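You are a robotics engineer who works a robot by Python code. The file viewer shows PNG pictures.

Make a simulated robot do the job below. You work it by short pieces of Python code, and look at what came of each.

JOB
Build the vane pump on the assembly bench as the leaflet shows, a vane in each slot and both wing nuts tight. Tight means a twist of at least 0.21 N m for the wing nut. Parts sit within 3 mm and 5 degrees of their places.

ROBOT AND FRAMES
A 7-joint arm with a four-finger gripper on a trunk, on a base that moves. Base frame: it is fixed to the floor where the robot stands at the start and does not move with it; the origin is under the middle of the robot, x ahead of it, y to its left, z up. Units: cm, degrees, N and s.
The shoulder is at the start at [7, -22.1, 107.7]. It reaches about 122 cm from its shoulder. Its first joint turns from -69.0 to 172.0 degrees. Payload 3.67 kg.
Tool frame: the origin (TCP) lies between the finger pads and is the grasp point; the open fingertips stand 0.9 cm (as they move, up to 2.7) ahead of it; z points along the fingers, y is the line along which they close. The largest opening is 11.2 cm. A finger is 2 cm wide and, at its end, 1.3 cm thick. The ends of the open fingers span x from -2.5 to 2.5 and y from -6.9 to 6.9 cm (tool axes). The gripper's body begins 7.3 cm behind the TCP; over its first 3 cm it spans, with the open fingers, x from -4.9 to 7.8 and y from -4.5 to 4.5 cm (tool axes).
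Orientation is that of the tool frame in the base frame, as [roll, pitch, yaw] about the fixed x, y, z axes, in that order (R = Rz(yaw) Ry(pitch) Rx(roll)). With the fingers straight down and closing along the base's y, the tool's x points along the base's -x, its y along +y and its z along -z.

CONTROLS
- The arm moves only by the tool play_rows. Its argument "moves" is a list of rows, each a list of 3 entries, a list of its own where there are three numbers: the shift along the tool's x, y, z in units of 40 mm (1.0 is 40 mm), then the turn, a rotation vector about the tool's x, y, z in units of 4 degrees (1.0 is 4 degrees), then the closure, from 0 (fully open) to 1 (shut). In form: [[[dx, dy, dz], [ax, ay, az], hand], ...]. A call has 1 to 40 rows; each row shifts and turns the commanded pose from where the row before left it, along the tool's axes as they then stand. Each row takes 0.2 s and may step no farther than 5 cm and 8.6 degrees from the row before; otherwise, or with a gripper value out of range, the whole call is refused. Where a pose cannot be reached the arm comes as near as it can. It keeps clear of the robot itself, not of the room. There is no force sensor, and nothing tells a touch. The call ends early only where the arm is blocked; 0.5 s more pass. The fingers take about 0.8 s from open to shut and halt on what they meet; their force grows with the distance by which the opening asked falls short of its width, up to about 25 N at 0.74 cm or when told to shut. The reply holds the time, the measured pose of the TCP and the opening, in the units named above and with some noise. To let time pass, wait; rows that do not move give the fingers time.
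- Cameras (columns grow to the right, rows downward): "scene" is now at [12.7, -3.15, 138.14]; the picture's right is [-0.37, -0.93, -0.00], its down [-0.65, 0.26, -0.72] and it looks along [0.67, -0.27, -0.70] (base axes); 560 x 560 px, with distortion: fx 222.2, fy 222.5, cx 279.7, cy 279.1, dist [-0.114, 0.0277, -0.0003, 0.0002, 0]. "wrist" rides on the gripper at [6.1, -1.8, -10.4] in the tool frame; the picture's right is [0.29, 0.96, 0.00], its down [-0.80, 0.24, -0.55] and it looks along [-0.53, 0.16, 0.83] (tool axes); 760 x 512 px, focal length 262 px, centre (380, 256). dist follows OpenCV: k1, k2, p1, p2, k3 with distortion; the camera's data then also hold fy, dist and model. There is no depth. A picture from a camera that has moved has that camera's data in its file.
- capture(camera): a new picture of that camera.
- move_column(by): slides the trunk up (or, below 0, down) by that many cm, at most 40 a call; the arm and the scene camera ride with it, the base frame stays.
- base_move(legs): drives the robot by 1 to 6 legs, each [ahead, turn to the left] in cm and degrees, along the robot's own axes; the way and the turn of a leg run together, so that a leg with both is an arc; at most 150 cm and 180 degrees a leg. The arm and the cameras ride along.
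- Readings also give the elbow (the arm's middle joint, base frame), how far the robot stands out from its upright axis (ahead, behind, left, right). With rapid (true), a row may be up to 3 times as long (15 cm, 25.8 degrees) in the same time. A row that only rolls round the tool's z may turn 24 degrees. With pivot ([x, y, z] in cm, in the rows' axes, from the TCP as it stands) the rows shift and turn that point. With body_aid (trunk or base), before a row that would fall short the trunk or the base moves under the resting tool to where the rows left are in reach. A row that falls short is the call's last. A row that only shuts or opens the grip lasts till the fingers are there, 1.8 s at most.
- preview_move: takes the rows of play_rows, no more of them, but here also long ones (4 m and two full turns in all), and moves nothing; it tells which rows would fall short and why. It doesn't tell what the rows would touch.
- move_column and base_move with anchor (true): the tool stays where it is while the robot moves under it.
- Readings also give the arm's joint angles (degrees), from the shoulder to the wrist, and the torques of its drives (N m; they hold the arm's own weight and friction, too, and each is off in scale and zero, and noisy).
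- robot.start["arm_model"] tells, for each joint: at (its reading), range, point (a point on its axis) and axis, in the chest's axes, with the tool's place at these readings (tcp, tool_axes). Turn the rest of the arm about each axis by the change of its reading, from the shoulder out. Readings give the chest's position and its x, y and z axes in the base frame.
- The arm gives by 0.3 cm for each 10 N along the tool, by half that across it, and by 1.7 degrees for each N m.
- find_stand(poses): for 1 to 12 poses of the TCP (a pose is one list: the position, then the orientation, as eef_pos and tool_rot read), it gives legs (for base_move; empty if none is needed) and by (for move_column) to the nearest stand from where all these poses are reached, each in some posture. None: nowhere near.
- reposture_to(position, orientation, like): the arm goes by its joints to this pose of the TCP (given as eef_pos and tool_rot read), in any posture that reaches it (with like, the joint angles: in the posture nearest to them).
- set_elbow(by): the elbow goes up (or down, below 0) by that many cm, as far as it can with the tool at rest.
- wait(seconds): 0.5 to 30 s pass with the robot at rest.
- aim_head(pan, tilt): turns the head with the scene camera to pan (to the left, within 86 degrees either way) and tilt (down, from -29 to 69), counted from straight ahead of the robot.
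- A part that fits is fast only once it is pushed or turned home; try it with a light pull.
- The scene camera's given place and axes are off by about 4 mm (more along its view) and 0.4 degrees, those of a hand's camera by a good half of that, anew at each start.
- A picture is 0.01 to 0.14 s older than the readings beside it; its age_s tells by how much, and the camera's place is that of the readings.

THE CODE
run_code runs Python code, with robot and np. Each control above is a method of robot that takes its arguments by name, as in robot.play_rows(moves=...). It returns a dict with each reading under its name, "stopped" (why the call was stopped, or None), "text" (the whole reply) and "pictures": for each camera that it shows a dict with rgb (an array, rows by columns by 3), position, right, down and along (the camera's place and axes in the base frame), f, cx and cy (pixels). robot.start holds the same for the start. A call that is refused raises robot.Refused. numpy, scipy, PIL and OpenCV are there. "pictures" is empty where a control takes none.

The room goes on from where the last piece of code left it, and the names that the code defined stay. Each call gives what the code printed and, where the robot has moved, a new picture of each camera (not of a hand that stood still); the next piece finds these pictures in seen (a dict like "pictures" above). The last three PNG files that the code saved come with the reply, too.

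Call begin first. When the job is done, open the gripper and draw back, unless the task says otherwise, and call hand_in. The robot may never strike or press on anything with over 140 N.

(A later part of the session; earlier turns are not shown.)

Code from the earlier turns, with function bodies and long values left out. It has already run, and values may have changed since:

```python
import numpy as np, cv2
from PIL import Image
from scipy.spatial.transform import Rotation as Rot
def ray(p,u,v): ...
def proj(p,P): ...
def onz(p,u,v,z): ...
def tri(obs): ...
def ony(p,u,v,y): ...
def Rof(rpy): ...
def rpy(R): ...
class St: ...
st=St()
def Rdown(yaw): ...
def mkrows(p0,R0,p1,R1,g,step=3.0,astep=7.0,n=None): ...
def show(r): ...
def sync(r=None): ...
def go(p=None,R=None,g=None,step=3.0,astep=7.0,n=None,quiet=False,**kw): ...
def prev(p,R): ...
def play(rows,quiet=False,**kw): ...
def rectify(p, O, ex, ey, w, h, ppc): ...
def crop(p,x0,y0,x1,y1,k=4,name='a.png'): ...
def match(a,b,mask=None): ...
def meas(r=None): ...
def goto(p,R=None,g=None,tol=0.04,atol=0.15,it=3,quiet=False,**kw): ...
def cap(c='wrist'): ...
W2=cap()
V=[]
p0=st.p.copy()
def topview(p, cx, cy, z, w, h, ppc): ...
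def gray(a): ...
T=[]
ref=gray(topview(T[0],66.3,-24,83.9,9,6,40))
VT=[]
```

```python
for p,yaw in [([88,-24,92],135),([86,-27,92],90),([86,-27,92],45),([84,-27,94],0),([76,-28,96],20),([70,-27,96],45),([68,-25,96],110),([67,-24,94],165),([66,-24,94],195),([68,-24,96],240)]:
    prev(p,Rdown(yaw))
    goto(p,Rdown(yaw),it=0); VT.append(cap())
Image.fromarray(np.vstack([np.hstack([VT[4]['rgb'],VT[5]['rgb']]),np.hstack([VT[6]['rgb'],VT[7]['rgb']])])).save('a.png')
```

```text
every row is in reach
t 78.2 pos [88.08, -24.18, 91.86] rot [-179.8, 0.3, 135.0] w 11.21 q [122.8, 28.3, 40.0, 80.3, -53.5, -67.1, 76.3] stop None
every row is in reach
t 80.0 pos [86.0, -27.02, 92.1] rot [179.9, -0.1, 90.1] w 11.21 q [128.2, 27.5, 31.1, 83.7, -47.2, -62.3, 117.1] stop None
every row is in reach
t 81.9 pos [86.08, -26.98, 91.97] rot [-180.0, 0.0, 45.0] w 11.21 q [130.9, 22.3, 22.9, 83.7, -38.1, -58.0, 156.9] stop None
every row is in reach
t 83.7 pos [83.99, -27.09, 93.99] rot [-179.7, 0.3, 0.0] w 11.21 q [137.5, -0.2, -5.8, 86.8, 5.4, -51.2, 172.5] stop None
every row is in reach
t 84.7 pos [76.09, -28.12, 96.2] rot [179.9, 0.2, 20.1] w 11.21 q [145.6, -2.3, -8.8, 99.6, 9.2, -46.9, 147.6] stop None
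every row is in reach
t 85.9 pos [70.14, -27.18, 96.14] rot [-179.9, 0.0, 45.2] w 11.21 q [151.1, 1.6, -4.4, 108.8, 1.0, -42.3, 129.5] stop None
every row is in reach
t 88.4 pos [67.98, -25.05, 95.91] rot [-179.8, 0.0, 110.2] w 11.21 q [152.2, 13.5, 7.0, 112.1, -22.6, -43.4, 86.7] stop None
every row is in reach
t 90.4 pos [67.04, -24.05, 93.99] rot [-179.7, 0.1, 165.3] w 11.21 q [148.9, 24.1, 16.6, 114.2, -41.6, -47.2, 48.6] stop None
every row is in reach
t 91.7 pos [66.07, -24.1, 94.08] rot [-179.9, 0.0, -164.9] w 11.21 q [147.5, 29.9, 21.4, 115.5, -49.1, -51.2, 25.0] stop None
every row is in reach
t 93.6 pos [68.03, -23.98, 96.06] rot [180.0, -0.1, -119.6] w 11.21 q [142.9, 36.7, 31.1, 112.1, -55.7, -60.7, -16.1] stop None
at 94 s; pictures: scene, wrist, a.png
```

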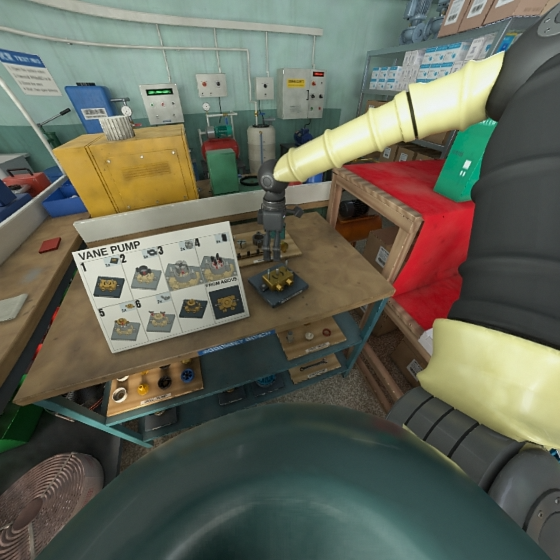

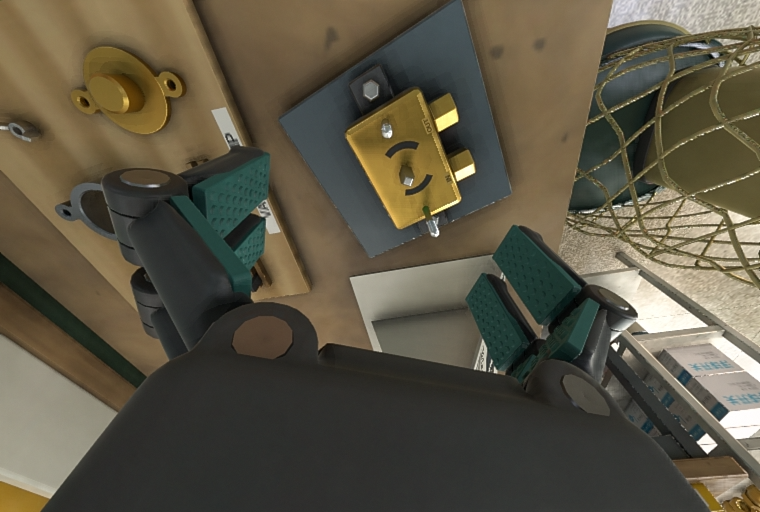

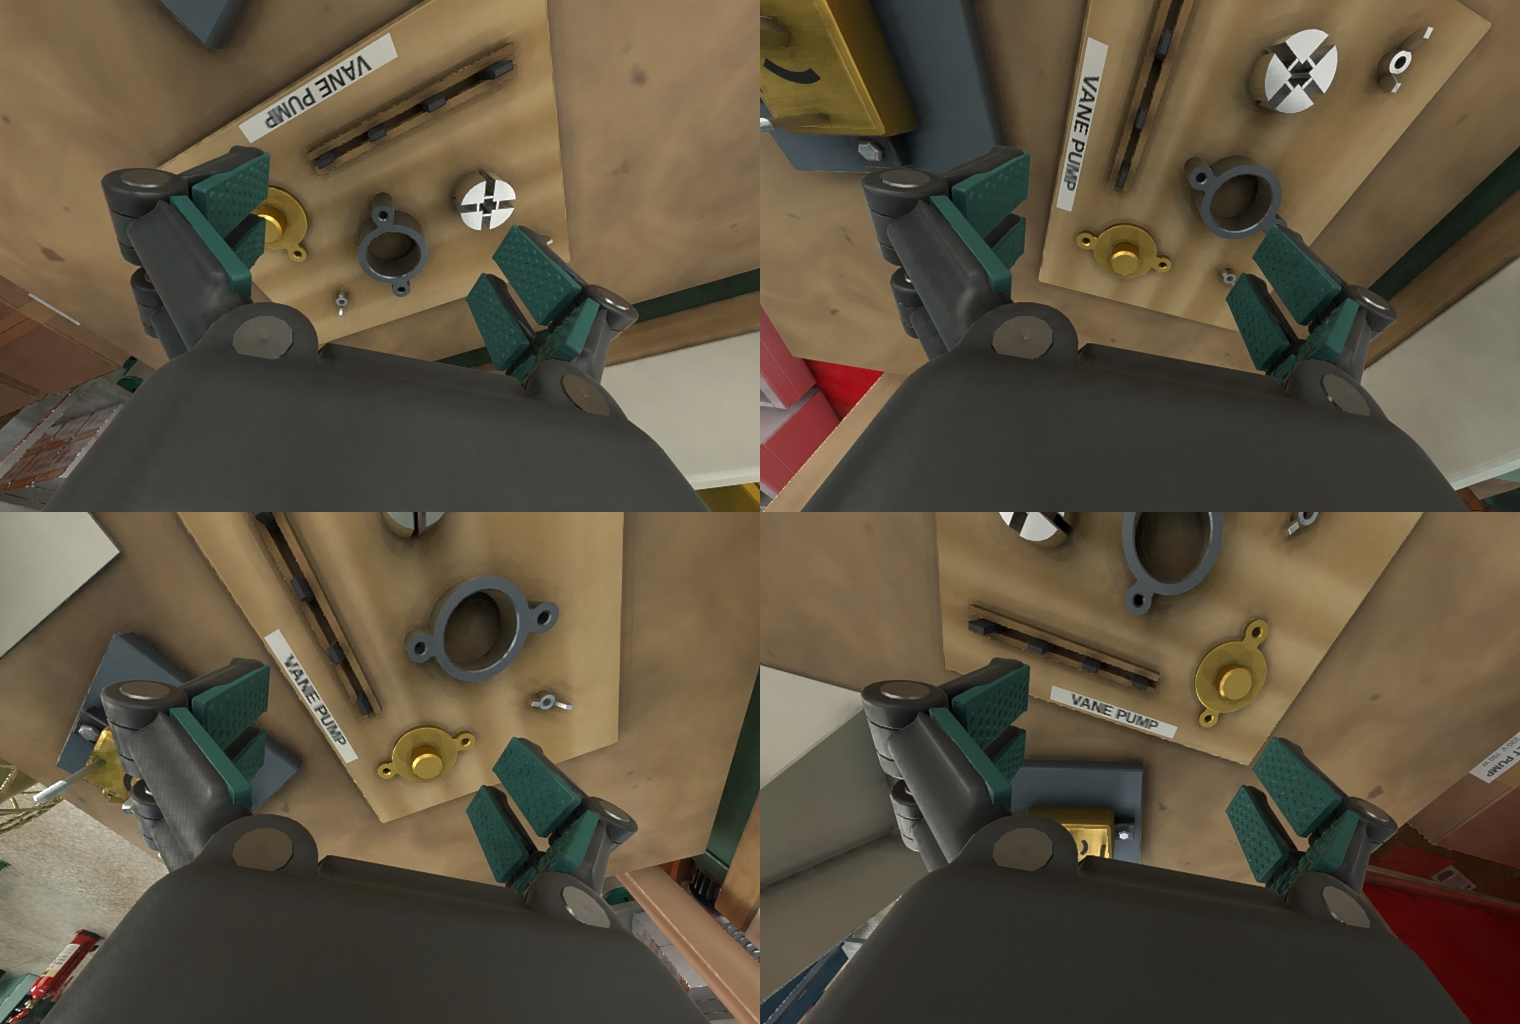

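```python
import pickle,time
from scipy.optimize import least_squares
from scipy.sparse import lil_matrix
ALL=V+[W2,T[0]]+VT
def camR(p):
    M=np.stack([p['right'],p['down'],p['along']],1);u,_,vt=np.linalg.svd(M);return u@vt
ps=[];Rs=[]
for p in ALL+T:
    Rm=Rof(p['rot']); ps.append(Rm.T@(p['position']-p['pos'])); Rs.append(Rm.T@camR(p))
CN_p=np.mean(ps,0);CN_R=Rot.from_matrix(Rs).mean().as_matrix()
print(CN_p,np.std(ps,0),CN_R,np.degrees(np.std((Rot.from_matrix(CN_R).inv()*Rot.from_matrix(Rs)).as_rotvec(),0)))
def tcp_est(p):
    Rm=Rof(p['rot']);Rc=camR(p)@CN_R.T
    R=Rot.from_matrix([Rm,Rc]).mean(weights=[0.8,0.2]).as_matrix()
    return 0.55*np.array(p['pos'])+0.45*(p['position']-R@CN_p),R
GM=np.full((512,760),255,np.uint8)
cv2.fillPoly(GM,[np.array([(30,512),(160,365),(125,300),(128,265),(95,185),(110,162),(185,165),(235,140),(277,150),(274,255),(258,298),(325,338),(490,368),(460,298),(480,268),(488,255),(513,218),(600,280),(643,305),(612,385),(720,512)])],0)
X0,Y0,PPC=104,2,16
def rect_all(p,z=81):
    im=rectify(p,[X0,Y0,z],[0,-1,0],[-1,0,0],52,54,PPC)
    q=dict(p);q['rgb']=GM
    m=rectify(q,[X0,Y0,z],[0,-1,0],[-1,0,0],52,54,PPC)
    X,Y=np.meshgrid((np.arange(im.shape[1])+.5)/PPC,(np.arange(im.shape[0])+.5)/PPC)
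    P=np.stack([X0-Y,Y0-X,np.full_like(X,z)],-1)
    dep=(P-p['position'])@p['along'];dist=np.linalg.norm(P-p['position'],axis=-1)
    m=((m>250)&(dep>3)&(dist<36)).astype(np.uint8)*255
    return cv2.cvtColor(im,cv2.COLOR_RGB2GRAY),cv2.erode(m,np.ones((13,13),np.uint8))
sift=cv2.SIFT_create(contrastThreshold=0.012)
F=[]
for p in ALL:
    g,m=rect_all(p)
    k=sift.detect(g,m)
    seenk=set();k2=[]
    for a in k:
        key=(round(a.pt[0],1),round(a.pt[1],1))
        if key in seenk or a.size>22: continue
        seenk.add(key);a.angle=0;k2.append(a)
    k,d=sift.compute(g,k2)
    xy=np.array([a.pt for a in k])-0.25
    P=np.c_[X0-(xy[:,1]+.5)/PPC,Y0-(xy[:,0]+.5)/PPC,np.full(len(xy),81.)]
    F.append((P,proj(p,P),d))
print([len(f[0]) for f in F])
par={}
def find(a):
    while par.setdefault(a,a)!=a: a=par[a]
    return a
cnt=0
for i in range(len(ALL)):
  for j in range(i+1,len(ALL)):
    D=np.linalg.norm(F[i][2][:,None]-F[j][2][None],axis=2)
    near=np.linalg.norm(F[i][0][:,None]-F[j][0][None],axis=2)<5
    D2=np.where(near,D,1e4)
    for a in range(len(D)):
        o=np.argsort(D2[a])[:2]
        if D2[a,o[0]]<170 and D2[a,o[0]]<0.65*D2[a,o[1]] and np.argmin(D2[:,o[0]])==a:
            X,e=tri([(ALL[i],*F[i][1][a]),(ALL[j],*F[j][1][o[0]])])
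            if np.abs(e).max()<5:
                par[find((i,a))]=find((j,o[0]));cnt+=1
tr={}
for a in list(par): tr.setdefault(find(a),[]).append(a)
TR=[]
for t in tr.values():
    if len(t)>=3 and len(set(a[0] for a in t))==len(t):
        X,e=tri([(ALL[i],*F[i][1][a]) for i,a in t])
        if np.abs(e).max()<7 and 76<X[2]<90: TR.append((X,[(i,F[i][1][a]) for i,a in t]))
print(cnt,len(TR),sum(len(t[1]) for t in TR),np.bincount([i for t in TR for i,_ in t[1]]))
```

```text
[  5.987  -1.89  -10.38 ] [0.08  0.086 0.082] [[ 0.288 -0.798 -0.53 ]
 [ 0.958  0.24   0.159]
 [-0.    -0.553  0.833]] [0.06  0.08  0.066]
[763, 680, 676, 653, 612, 688, 742, 664, 416, 474, 413, 546, 674, 617, 598, 560, 720, 706, 651, 724, 590]
7083 398 2197 [161 137 126  82  70 163 133 119  36  73  50 100 116  97 101  91 115 133
 116 125  53]
at 94 s; pictures: none, as the robot has not moved
```

```python
EST=[tcp_est(p) for p in ALL]
nv=len(ALL)
def run_ba(TR,x0=None):
    oi=np.array([i for t in TR for i,_ in t[1]]);oj=np.array([j for j,t in enumerate(TR) for _ in t[1]]);ouv=np.array([uv for t in TR for _,uv in t[1]])
    Ep=np.array([e[0] for e in EST]);ER=np.array([e[1] for e in EST])
    def unpack(x):
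        he=x[:6];dv=x[6:6+6*nv].reshape(nv,6);X=x[6+6*nv:].reshape(-1,3)
        Cp=CN_p+he[:3];CR=CN_R@Rot.from_rotvec(np.radians(he[3:])).as_matrix()
        Rt=Rot.from_rotvec(np.radians(dv[:,3:])).as_matrix()@ER;pt=Ep+dv[:,:3]
        return he,dv,X,Cp,CR,pt+Rt@Cp,Rt@CR
    def f(x,raw=False):
        he,dv,X,Cp,CR,pc,Rc=unpack(x)
        c=np.einsum('nij,ni->nj',Rc[oi],X[oj]-pc[oi])
        e=np.c_[380+262*c[:,0]/c[:,2],256+262*c[:,1]/c[:,2]]-ouv
        if raw: return e
        n=np.linalg.norm(e,axis=1,keepdims=True)/0.3+1e-9
        e=e/0.3*np.sqrt(np.log1p(n**2))/n
        return np.r_[e.ravel(),(dv/np.array([.05,.05,.05,.07,.07,.07])).ravel(),he/np.array([.3,.3,.3,.4,.4,.4])]
    n=len(oi);N=6+6*nv+3*len(TR)
    Sp=lil_matrix((2*n+6*nv+6,N),dtype=int)
    for k in range(n):
        Sp[2*k:2*k+2,:6]=1;Sp[2*k:2*k+2,6+6*oi[k]:12+6*oi[k]]=1;Sp[2*k:2*k+2,6+6*nv+3*oj[k]:9+6*nv+3*oj[k]]=1
    for k in range(6*nv): Sp[2*n+k,6+k]=1
    for k in range(6): Sp[2*n+6*nv+k,k]=1
    x=np.r_[np.zeros(6+6*nv) if x0 is None else x0[:6+6*nv],np.array([t[0] for t in TR]).ravel()]
    from scipy.optimize._numdiff import approx_derivative
    from scipy.sparse.linalg import spsolve
    from scipy.sparse import identity
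    from scipy.optimize._numdiff import group_columns
    Sp=Sp.tocsr();gr=group_columns(Sp)
    def f2(x,w):
        he,dv=x[:6],x[6:6+6*nv].reshape(nv,6)
        return np.r_[(f(x,True)*w[:,None]).ravel(),(dv/np.array([.05,.05,.05,.07,.07,.07])).ravel(),he/np.array([.3,.3,.3,.4,.4,.4])]
    for it in range(25):
        en=np.linalg.norm(f(x,True),axis=1);sc=max(0.35,3*0.7**it)
        w=1/0.4/np.sqrt(1+(en/sc)**2)
        J=approx_derivative(lambda x:f2(x,w),x,method='2-point',sparsity=(Sp,gr)).tocsr()
        H=(J.T@J+1e-3*identity(N)).tocsc()
        x=x-spsolve(H,J.T@f2(x,w))
    cov=np.linalg.inv(H.toarray())[:6,:6]
    return x,unpack(x),f(x,True),np.sqrt(np.diag(cov))
t0=time.time()
xb,(he,dv,XB,C_p,C_R,pcs,Rcs),eb,sd=run_ba(TR)
print(time.time()-t0,he,sd,C_p);print(np.median(np.linalg.norm(eb,axis=1)),np.percentile(np.linalg.norm(eb,axis=1),[75,90]));print(dv)
h,b=np.histogram(XB[:,2],bins=np.arange(77,90,0.2));print([(round(x,1),int(n)) for x,n in zip(b,h) if n>2])
```

```text
3.2489051818847656 [ 0.073 -0.203 -0.009  0.004  0.148  0.26 ] [0.022 0.019 0.293 0.042 0.047 0.06 ] [  6.06   -2.093 -10.389]
0.16667636425451787 [0.352 0.937]
[[ 0.031 -0.013 -0.    -0.018  0.01   0.017]
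 [ 0.018  0.07   0.044  0.035  0.03   0.036]
 [-0.019 -0.036 -0.069 -0.01   0.016 -0.021]
 [ 0.009  0.049 -0.031  0.01   0.032 -0.04 ]
 [ 0.044 -0.026 -0.027  0.009 -0.04  -0.034]
 [ 0.005 -0.006  0.058 -0.01  -0.04   0.041]
 [ 0.058 -0.023 -0.021 -0.009 -0.024  0.017]
 [-0.027 -0.019 -0.019 -0.006  0.011  0.002]
 [-0.003 -0.038 -0.04  -0.018  0.009 -0.014]
 [ 0.027 -0.03  -0.052 -0.013 -0.037 -0.   ]
 [ 0.01   0.014 -0.006  0.005  0.001 -0.01 ]
 [-0.05   0.052  0.014  0.049  0.021  0.03 ]
 [-0.021  0.009 -0.018 -0.036  0.003 -0.047]
 [-0.042  0.048  0.061  0.01   0.017 -0.044]
 [ 0.033 -0.042  0.055 -0.028 -0.02   0.002]
 [-0.     0.007  0.003  0.031 -0.007  0.017]
 [ 0.033 -0.06   0.041 -0.031 -0.034 -0.018]
 [-0.012 -0.038  0.04  -0.028 -0.013  0.034]
 [-0.023  0.002  0.005  0.006 -0.019  0.033]
 [-0.034  0.058 -0.024  0.014  0.034  0.044]
 [-0.035  0.02  -0.014  0.014  0.022 -0.051]]
[(np.float64(80.0), 12), (np.float64(80.2), 3), (np.float64(80.4), 3), (np.float64(80.8), 7), (np.float64(81.0), 19), (np.float64(81.2), 145), (np.float64(81.4), 13), (np.float64(81.6), 19), (np.float64(81.8), 11), (np.float64(82.0), 11), (np.float64(82.2), 3), (np.float64(82.4), 3), (np.float64(83.4), 5), (np.float64(83.6), 9), (np.float64(83.8), 19), (np.float64(84.0), 27), (np.float64(84.2), 7), (np.float64(84.4), 4), (np.float64(84.8), 5), (np.float64(85.0), 14), (np.float64(85.2), 41)]
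at 94 s; pictures: none, as the robot has not moved
```

```python
goto([74,-29,99],Rdown(180),it=0)
VX=[]
for p,ax,a in [([74,-29,96],'y',25),([72,-29,96],'y',-22),([80,-26,95],'x',25),([84,-28,95],'x',-18)]:
    R=Rot.from_euler(ax,a,degrees=True).as_matrix()@Rdown(180)
    print(R[:,2]); prev(p,R)
```

```text
t 95.9 pos [74.07, -29.15, 99.01] rot [179.9, 0.0, -179.8] w 11.21 q [146.0, 29.8, 20.8, 101.9, -42.9, -58.8, 27.8] stop None
[-0.423  0.    -0.906]
every row is in reach
[ 0.375  0.    -0.927]
every row is in reach
[ 0.     0.423 -0.906]
every row is in reach
[ 0.    -0.309 -0.951]
every row is in reach
at 96 s; pictures: scene, wrist
```

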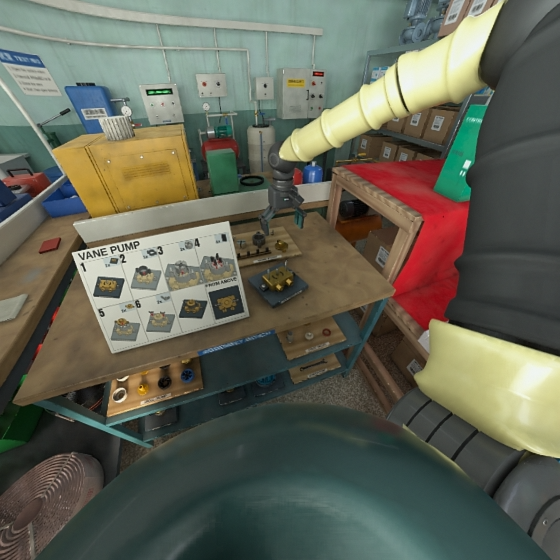

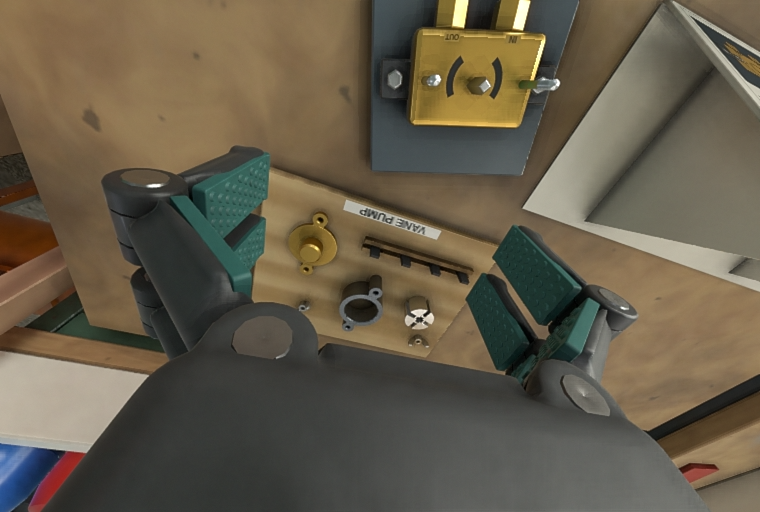

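```python
for p,ax,a in [([72,-26,96],'y',25),([73,-27,95],'y',-25),([84,-26,93],'x',28),([86,-30,94],'x',-18)]:
    R=Rot.from_euler(ax,a,degrees=True).as_matrix()@Rdown(180)
    goto(p,R,it=0);VX.append(cap())
goto([86,-28,94],Rdown(180),it=0);VX.append(cap())
def feats(p):
    g,m=rect_all(p)
    k=sift.detect(g,m);seenk=set();k2=[]
    for a in k:
        key=(round(a.pt[0],1),round(a.pt[1],1))
        if key in seenk or a.size>22: continue
        seenk.add(key);a.angle=0;k2.append(a)
    k,d=sift.compute(g,k2)
    xy=np.array([a.pt for a in k])-0.25
    P=np.c_[X0-(xy[:,1]+.5)/PPC,Y0-(xy[:,0]+.5)/PPC,np.full(len(xy),81.)]
    return (P,proj(p,P),d)
def tracks(ALL,F):
    par={}
    def find(a):
        while par.setdefault(a,a)!=a: a=par[a]
        return a
    for i in range(len(ALL)):
      for j in range(i+1,len(ALL)):
        D=np.sqrt(np.maximum(0,(F[i][2]**2).sum(1)[:,None]+(F[j][2]**2).sum(1)[None]-2*F[i][2]@F[j][2].T))
        near=np.linalg.norm(F[i][0][:,None]-F[j][0][None],axis=2)<5
        D2=np.where(near,D,1e4)
        for a in range(len(D)):
            o=np.argsort(D2[a])[:2]
            if D2[a,o[0]]<170 and D2[a,o[0]]<0.65*D2[a,o[1]] and np.argmin(D2[:,o[0]])==a:
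                X,e=tri([(ALL[i],*F[i][1][a]),(ALL[j],*F[j][1][o[0]])])
                if np.abs(e).max()<5: par[find((i,a))]=find((j,o[0]))
    tr={}
    for a in list(par): tr.setdefault(find(a),[]).append(a)
    TR=[]
    for t in tr.values():
        if len(t)>=3 and len(set(a[0] for a in t))==len(t):
            X,e=tri([(ALL[i],*F[i][1][a]) for i,a in t])
            if np.abs(e).max()<7 and 76<X[2]<90: TR.append((X,[(i,F[i][1][a]) for i,a in t],[F[i][2][a] for i,a in t]))
    return TR
ALL=ALL+VX;F=F+[feats(p) for p in VX];TR=tracks(ALL,F)
EST=[tcp_est(p) for p in ALL];nv=len(ALL)
xb,(he,dv,XB,C_p,C_R,pcs,Rcs),eb,sd=run_ba(TR)
print(he,sd,C_p);print(np.median(np.linalg.norm(eb,axis=1)),np.percentile(np.linalg.norm(eb,axis=1),[75,90]));print(dv[-6:])
h,b=np.histogram(XB[:,2],bins=np.arange(77,90,0.1));print([(round(float(x),1),int(n)) for x,n in zip(b,h) if n>3])
def setcam(p,pc,Rc):
    q=dict(p);q['position']=np.array(pc);q['right'],q['down'],q['along']=Rc[:,0].copy(),Rc[:,1].copy(),Rc[:,2].copy();return q
CAL=[setcam(p,a,b) for p,a,b in zip(ALL,pcs,Rcs)]
```

```text
t 97.3 pos [72.26, -26.11, 95.97] rot [-180.0, -25.3, -179.7] w 11.21 q [135.4, 24.9, 24.1, 91.3, -30.5, -80.8, 22.5] stop None
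t 99.4 pos [73.15, -26.8, 95.07] rot [-180.0, 24.8, -179.9] w 11.21 q [152.9, 19.2, 7.6, 118.5, -63.7, -19.9, 51.5] stop None
t 101.0 pos [84.2, -26.06, 92.77] rot [151.7, -0.2, -180.0] w 11.21 q [125.2, 39.6, 37.2, 85.0, -28.5, -57.8, 12.1] stop None
t 102.8 pos [86.14, -29.88, 94.09] rot [-161.9, 0.0, 179.7] w 11.21 q [132.6, 16.2, 19.2, 83.6, -49.3, -63.8, 29.7] stop None
t 103.8 pos [86.19, -27.96, 94.02] rot [-179.8, -0.2, 179.9] w 11.21 q [131.0, 25.2, 26.4, 82.9, -41.8, -61.9, 23.5] stop None
[ 0.068 -0.208 -0.039  0.013  0.175  0.237] [0.019 0.017 0.061 0.035 0.041 0.051] [  6.055  -2.098 -10.419]
0.17199538876400422 [0.375 0.981]
[[-0.038  0.018 -0.02   0.01   0.012 -0.056]
 [-0.016  0.032  0.042  0.029  0.004 -0.043]
 [ 0.022  0.068  0.025  0.023 -0.029  0.018]
 [ 0.031 -0.036  0.032 -0.023 -0.015  0.075]
 [-0.028  0.039  0.025  0.043  0.002  0.022]
 [ 0.008 -0.07  -0.012 -0.009 -0.04  -0.048]]
[(80.0, 11), (80.1, 7), (80.3, 4), (80.9, 7), (81.0, 10), (81.1, 11), (81.2, 43), (81.3, 116), (81.4, 10), (81.5, 7), (81.6, 8), (81.7, 13), (81.8, 12), (81.9, 10), (82.1, 7), (82.2, 5), (82.6, 4), (83.4, 4), (83.5, 4), (83.7, 9), (83.8, 14), (83.9, 26), (84.0, 36), (84.1, 12), (84.2, 4), (84.9, 4), (85.0, 7), (85.1, 6), (85.2, 25), (85.3, 22), (85.4, 4)]
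at 104 s; pictures: scene, wrist
```

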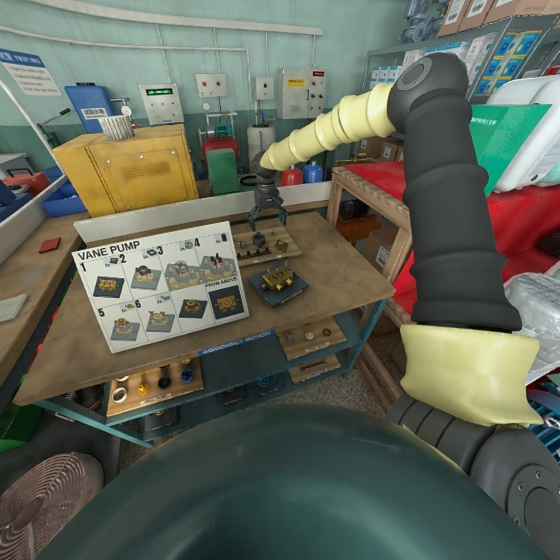

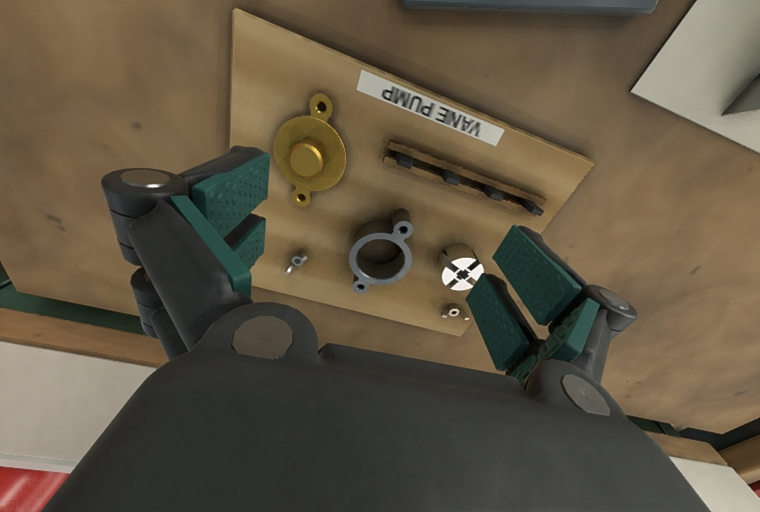

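```python
from PIL import ImageDraw
def vis(p,P,mask=None):
    mask=GM if mask is None else mask
    P=np.atleast_2d(P);uv=proj(p,P);ok=((P-p['position'])@p['along']>2)&(uv[:,0]>2)&(uv[:,0]<757)&(uv[:,1]>2)&(uv[:,1]<509)
    u=np.clip(uv[:,0],0,759).astype(int);v=np.clip(uv[:,1],0,511).astype(int)
    return ok&(mask[v,u]>0)
def grid(im,cx,cy,w,h,ppc,step=1.0):
    I=Image.fromarray(im.astype(np.uint8));d=ImageDraw.Draw(I)
    for x in np.arange(np.ceil((cx-h/2)/step)*step,cx+h/2,step):
        v=(cx+h/2-x)*ppc-.5; d.line([(0,v),(10,v)],fill=(0,255,255)); d.text((12,v-5),'%.1f'%x,fill=(0,255,255))
        for y in np.arange(np.ceil((cy-w/2)/step)*step,cy+w/2,step):
            u=(cy+w/2-y)*ppc-.5; d.line([(u-2,v),(u+2,v)],fill=(255,0,0));d.line([(u,v-2),(u,v+2)],fill=(255,0,0))
    for y in np.arange(np.ceil((cy-w/2)/step)*step,cy+w/2,step):
        u=(cy+w/2-y)*ppc-.5; d.line([(u,0),(u,10)],fill=(0,255,255)); d.text((u-12,12),'%.1f'%y,fill=(0,255,255))
    return np.array(I)
def stack(cx,cy,z,w,h,ppc,views=None,maxd=28,g=True,step=1.0):
    views=CAL if views is None else views
    cs=np.array([[cx+a*h/2.5,cy+b*w/2.5,z] for a in(-1,0,1) for b in(-1,0,1)])
    ims=[topview(p,cx,cy,z,w,h,ppc) for p in views if vis(p,cs).all() and np.linalg.norm(p['position']-[cx,cy,z])<maxd]
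    im=np.mean(ims,0)
    return grid(im,cx,cy,w,h,ppc,step) if g else im.astype(np.uint8)
def save(name,*rows):
    Image.fromarray(np.vstack([np.hstack(r) for r in rows])).save(name)
save('a.png',[stack(66.3,-24,85.27,12,9,110)])
save('b.png',[stack(66.3,-24,z,11,5,65) for z in (87.4,87.7)],[stack(66.3,-24,z,11,5,65) for z in (89.4,89.7)],[stack(66.3,-24,z,11,5,65) for z in (90,90.3)])
```

```text
at 104 s; pictures: a.png, b.png
```

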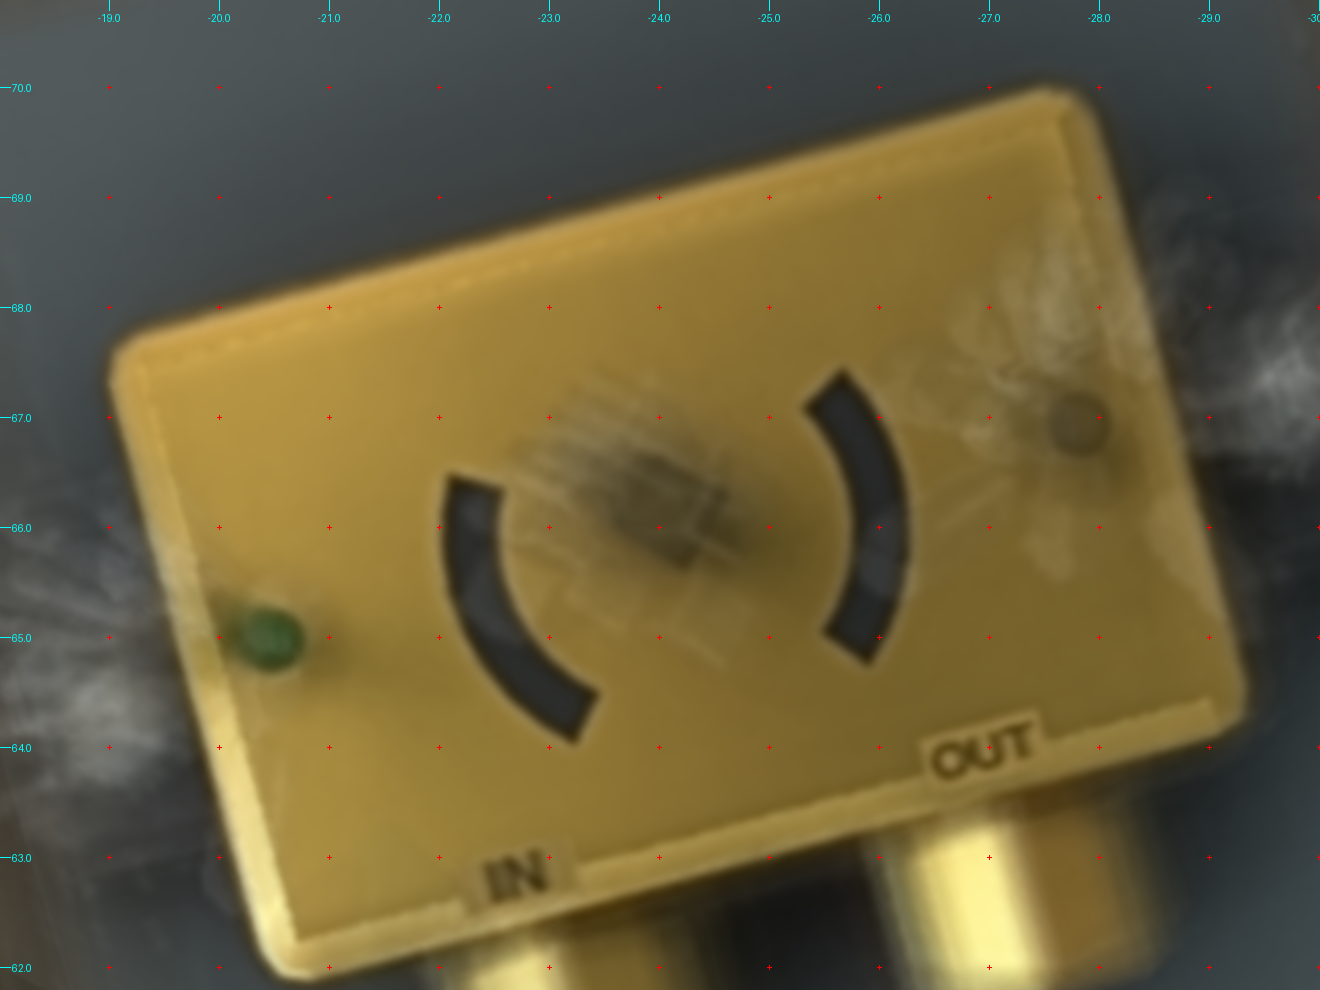

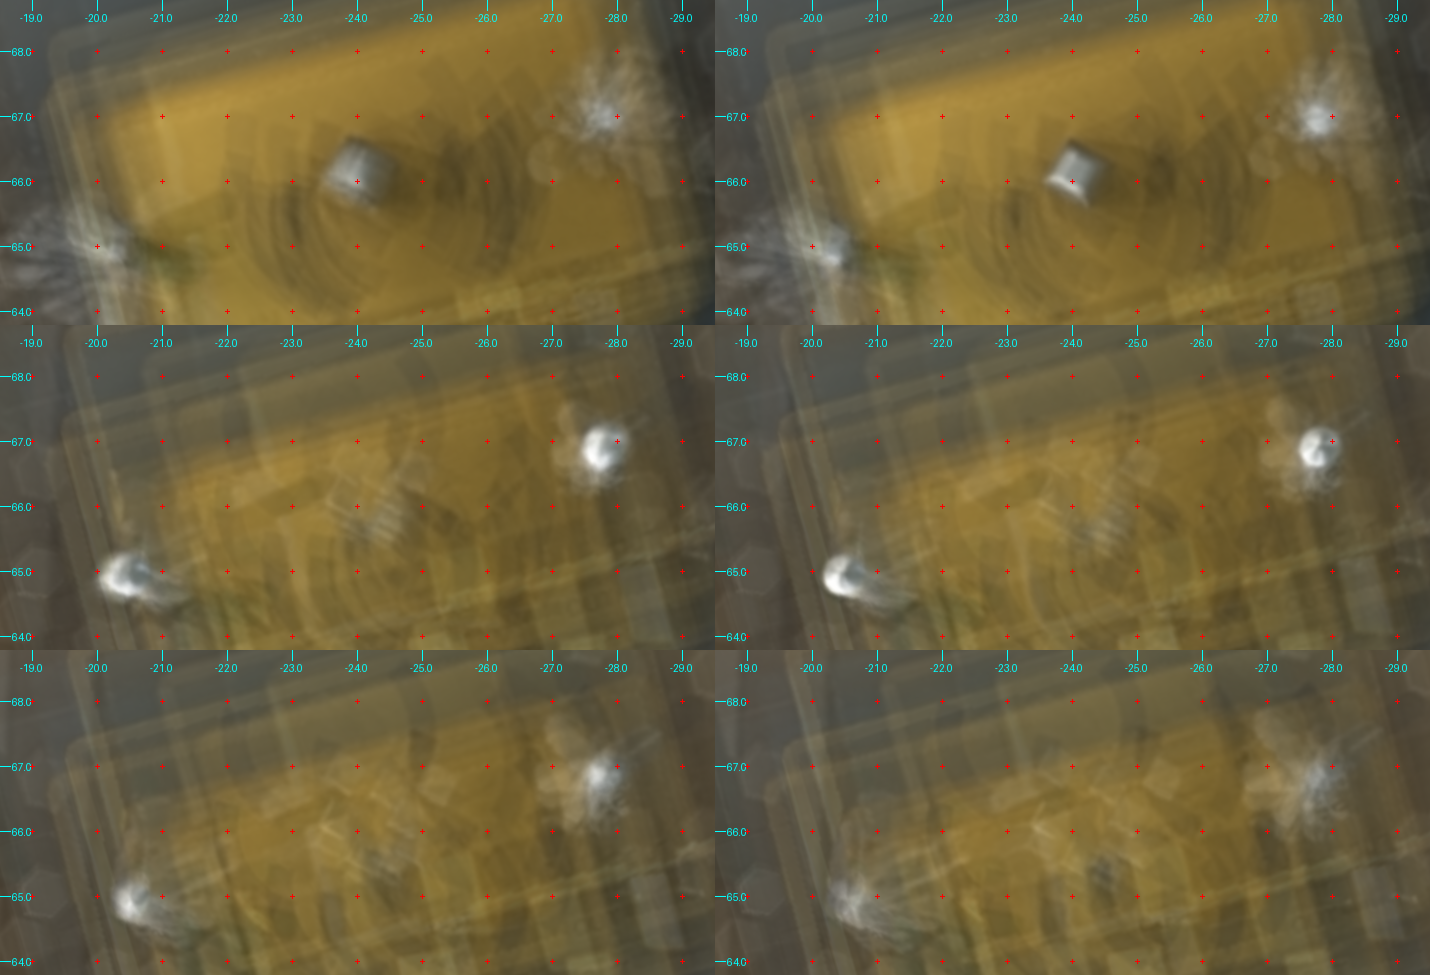

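```python
print(onz(CAL[8],381,187,84),onz(CAL[8],487,215,84))
save('a.png',[stack(93.7,-25.5,z,8,11,60,maxd=25) for z in (83.8,84.0,84.2)])
save('b.png',[stack(93.0,-17.2,z,5.5,5.5,85,maxd=25) for z in (83.7,83.9,84.1)],[stack(66.14,-24.08,z,2.2,2.2,85*2.5,maxd=21,step=0.5) for z in (87.6,87.75,87.9)])
save('c.png',[stack(85,-21.5,83.7,17,3,85,maxd=24)],[stack(85,-21.5,83.9,17,3,85,maxd=24)],[stack(85,-21.5,82.1,17,3,85,maxd=24)],[stack(85,-21.5,81.3,17,3,85,maxd=24)])
```

```text
[ 92.976 -26.212  84.   ] [ 92.768 -17.807  84.   ]
at 104 s; pictures: a.png, b.png, c.png
```

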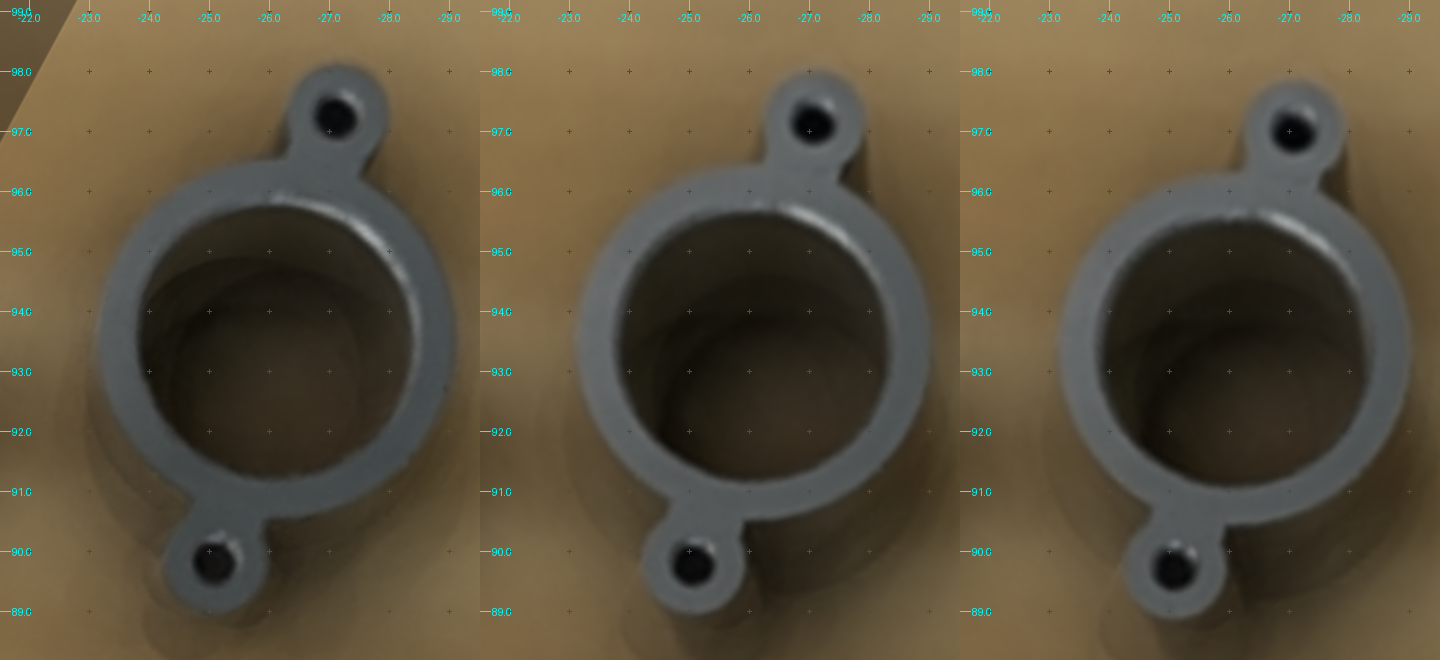

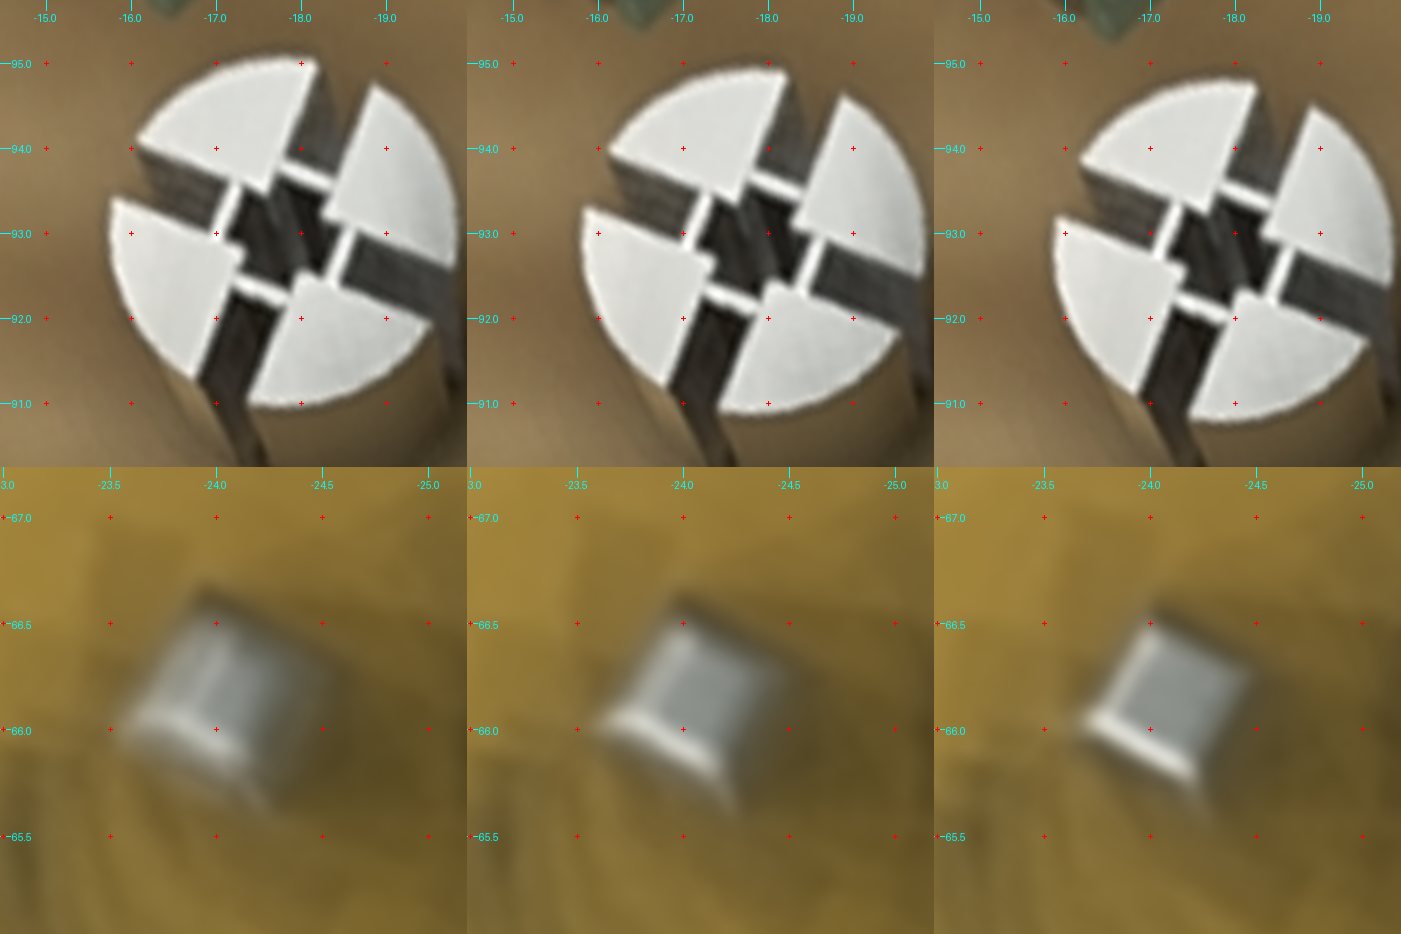

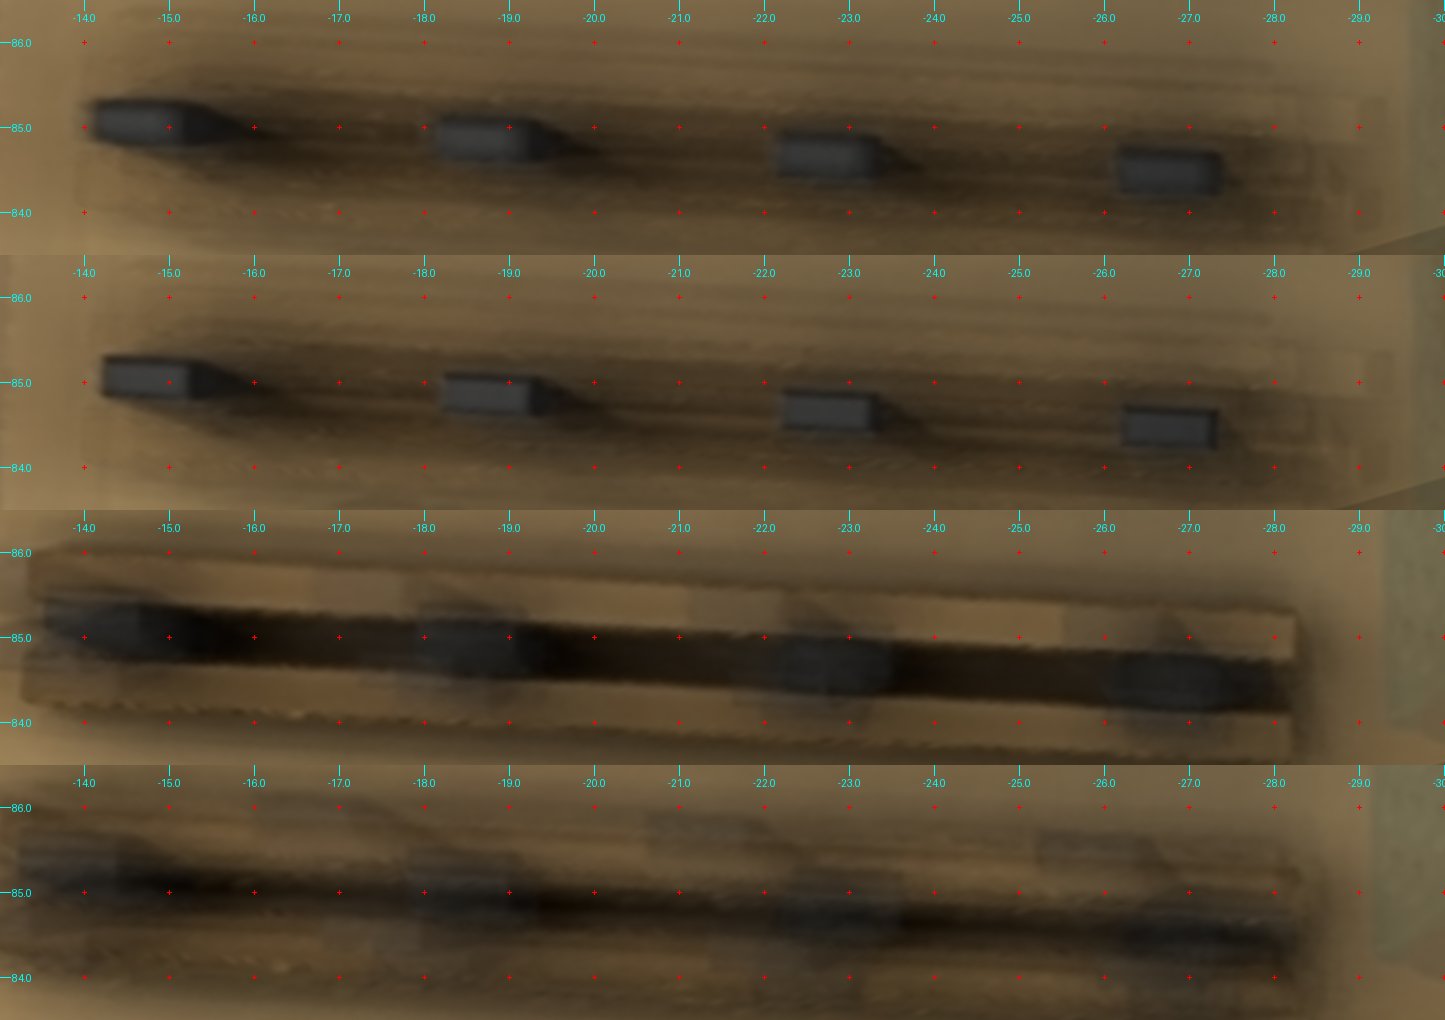

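```python
print(onz(CAL[7],292,157,83),onz(CAL[7],288,258,82.3),onz(CAL[7],444,311,82.3))
save('a.png',[stack(86.8,-34.3,z,7,10.5,65,maxd=26) for z in (81.7,81.9,82.1)],[stack(86.8,-34.3,z,7,4,65,maxd=26) for z in (83.0,83.3,83.6)])
save('b.png',[stack(97.6,-33.7,z,4,4,90,maxd=28) for z in (82.0,82.3,82.6,82.9)],[stack(99.5,-16.5,z,4,4,90,maxd=28) for z in (82.0,82.3,82.6,82.9)])
```

```text
[ 86.552 -34.228  83.   ] [ 96.865 -33.7    82.3  ] [ 99.295 -15.285  82.3  ]
at 104 s; pictures: a.png, b.png
```

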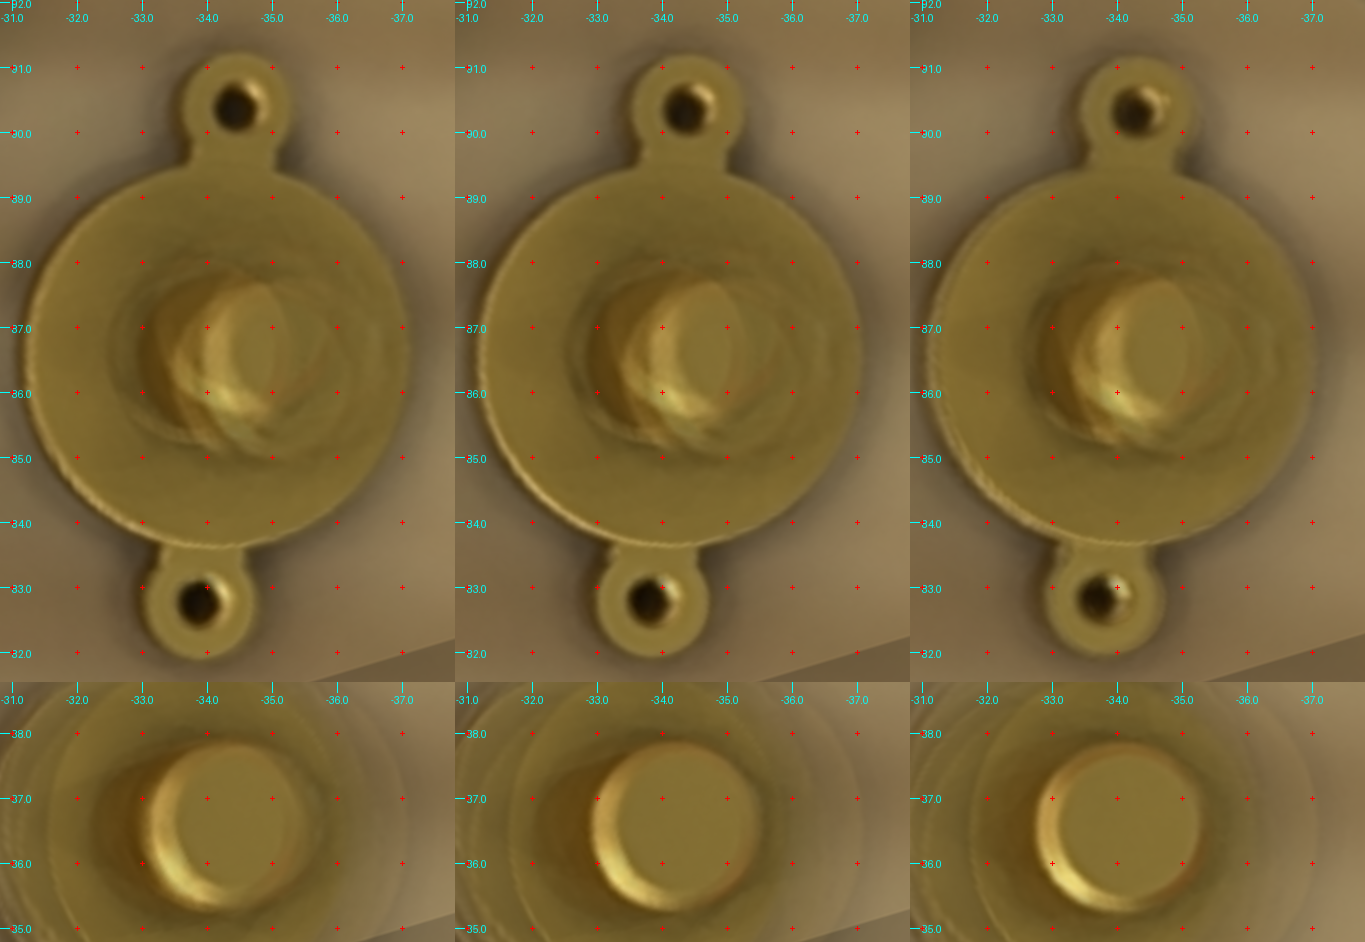

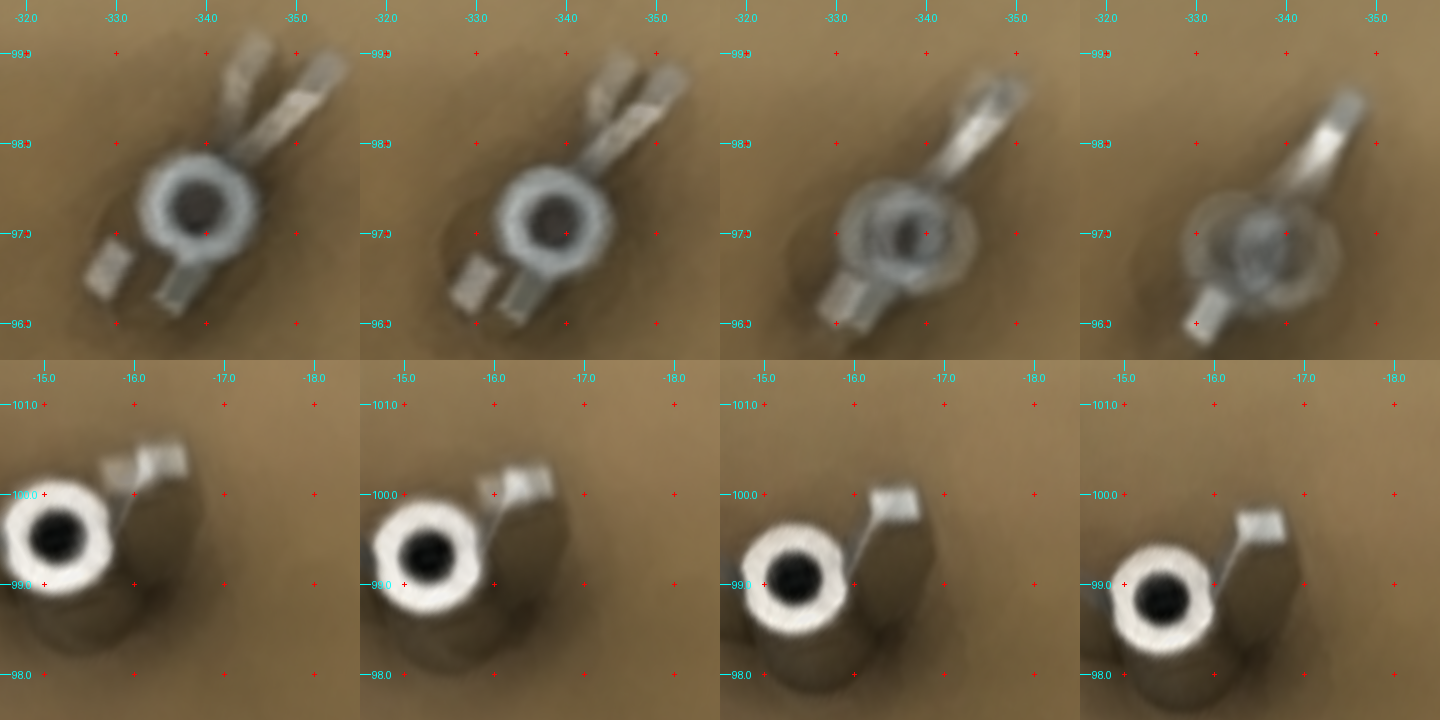

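```python
goto([72,-48,100],Rdown(180),it=0)
r=robot.aim_head(pan=-35,tilt=35)
G=[]
for g in (0,0.3,0.45,0.6,0.75,0.9,1.0):
    r=go(g=g,n=1,quiet=True); r=go(n=2,quiet=True); c=cap(); c['w']=r['width']; c['g']=g; G.append(c); print(g,r['width'])
sc=cap('scene')
def cr(p,x0,y0,x1,y1,k): return cv2.resize(p['rgb'][y0:y1,x0:x1],None,fx=k,fy=k,interpolation=cv2.INTER_CUBIC)
save('a.png',[cr(G[i],180,130,560,390,2) for i in (1,2)],[cr(G[i],180,130,560,390,2) for i in (3,4)])
save('b.png',[cr(G[i],260,160,500,380,3) for i in (5,6)])
```

```text
t 106.0 pos [72.05, -47.98, 99.88] rot [-180.0, 0.0, 179.8] w 11.21 q [151.9, 43.7, 12.7, 97.7, -49.9, -65.9, 16.2] stop None
0 11.21
0.3 7.82
0.45 6.21
0.6 4.48
0.75 2.8
0.9 1.08
1.0 0.0
at 115 s; pictures: scene, wrist, a.png, b.png
```

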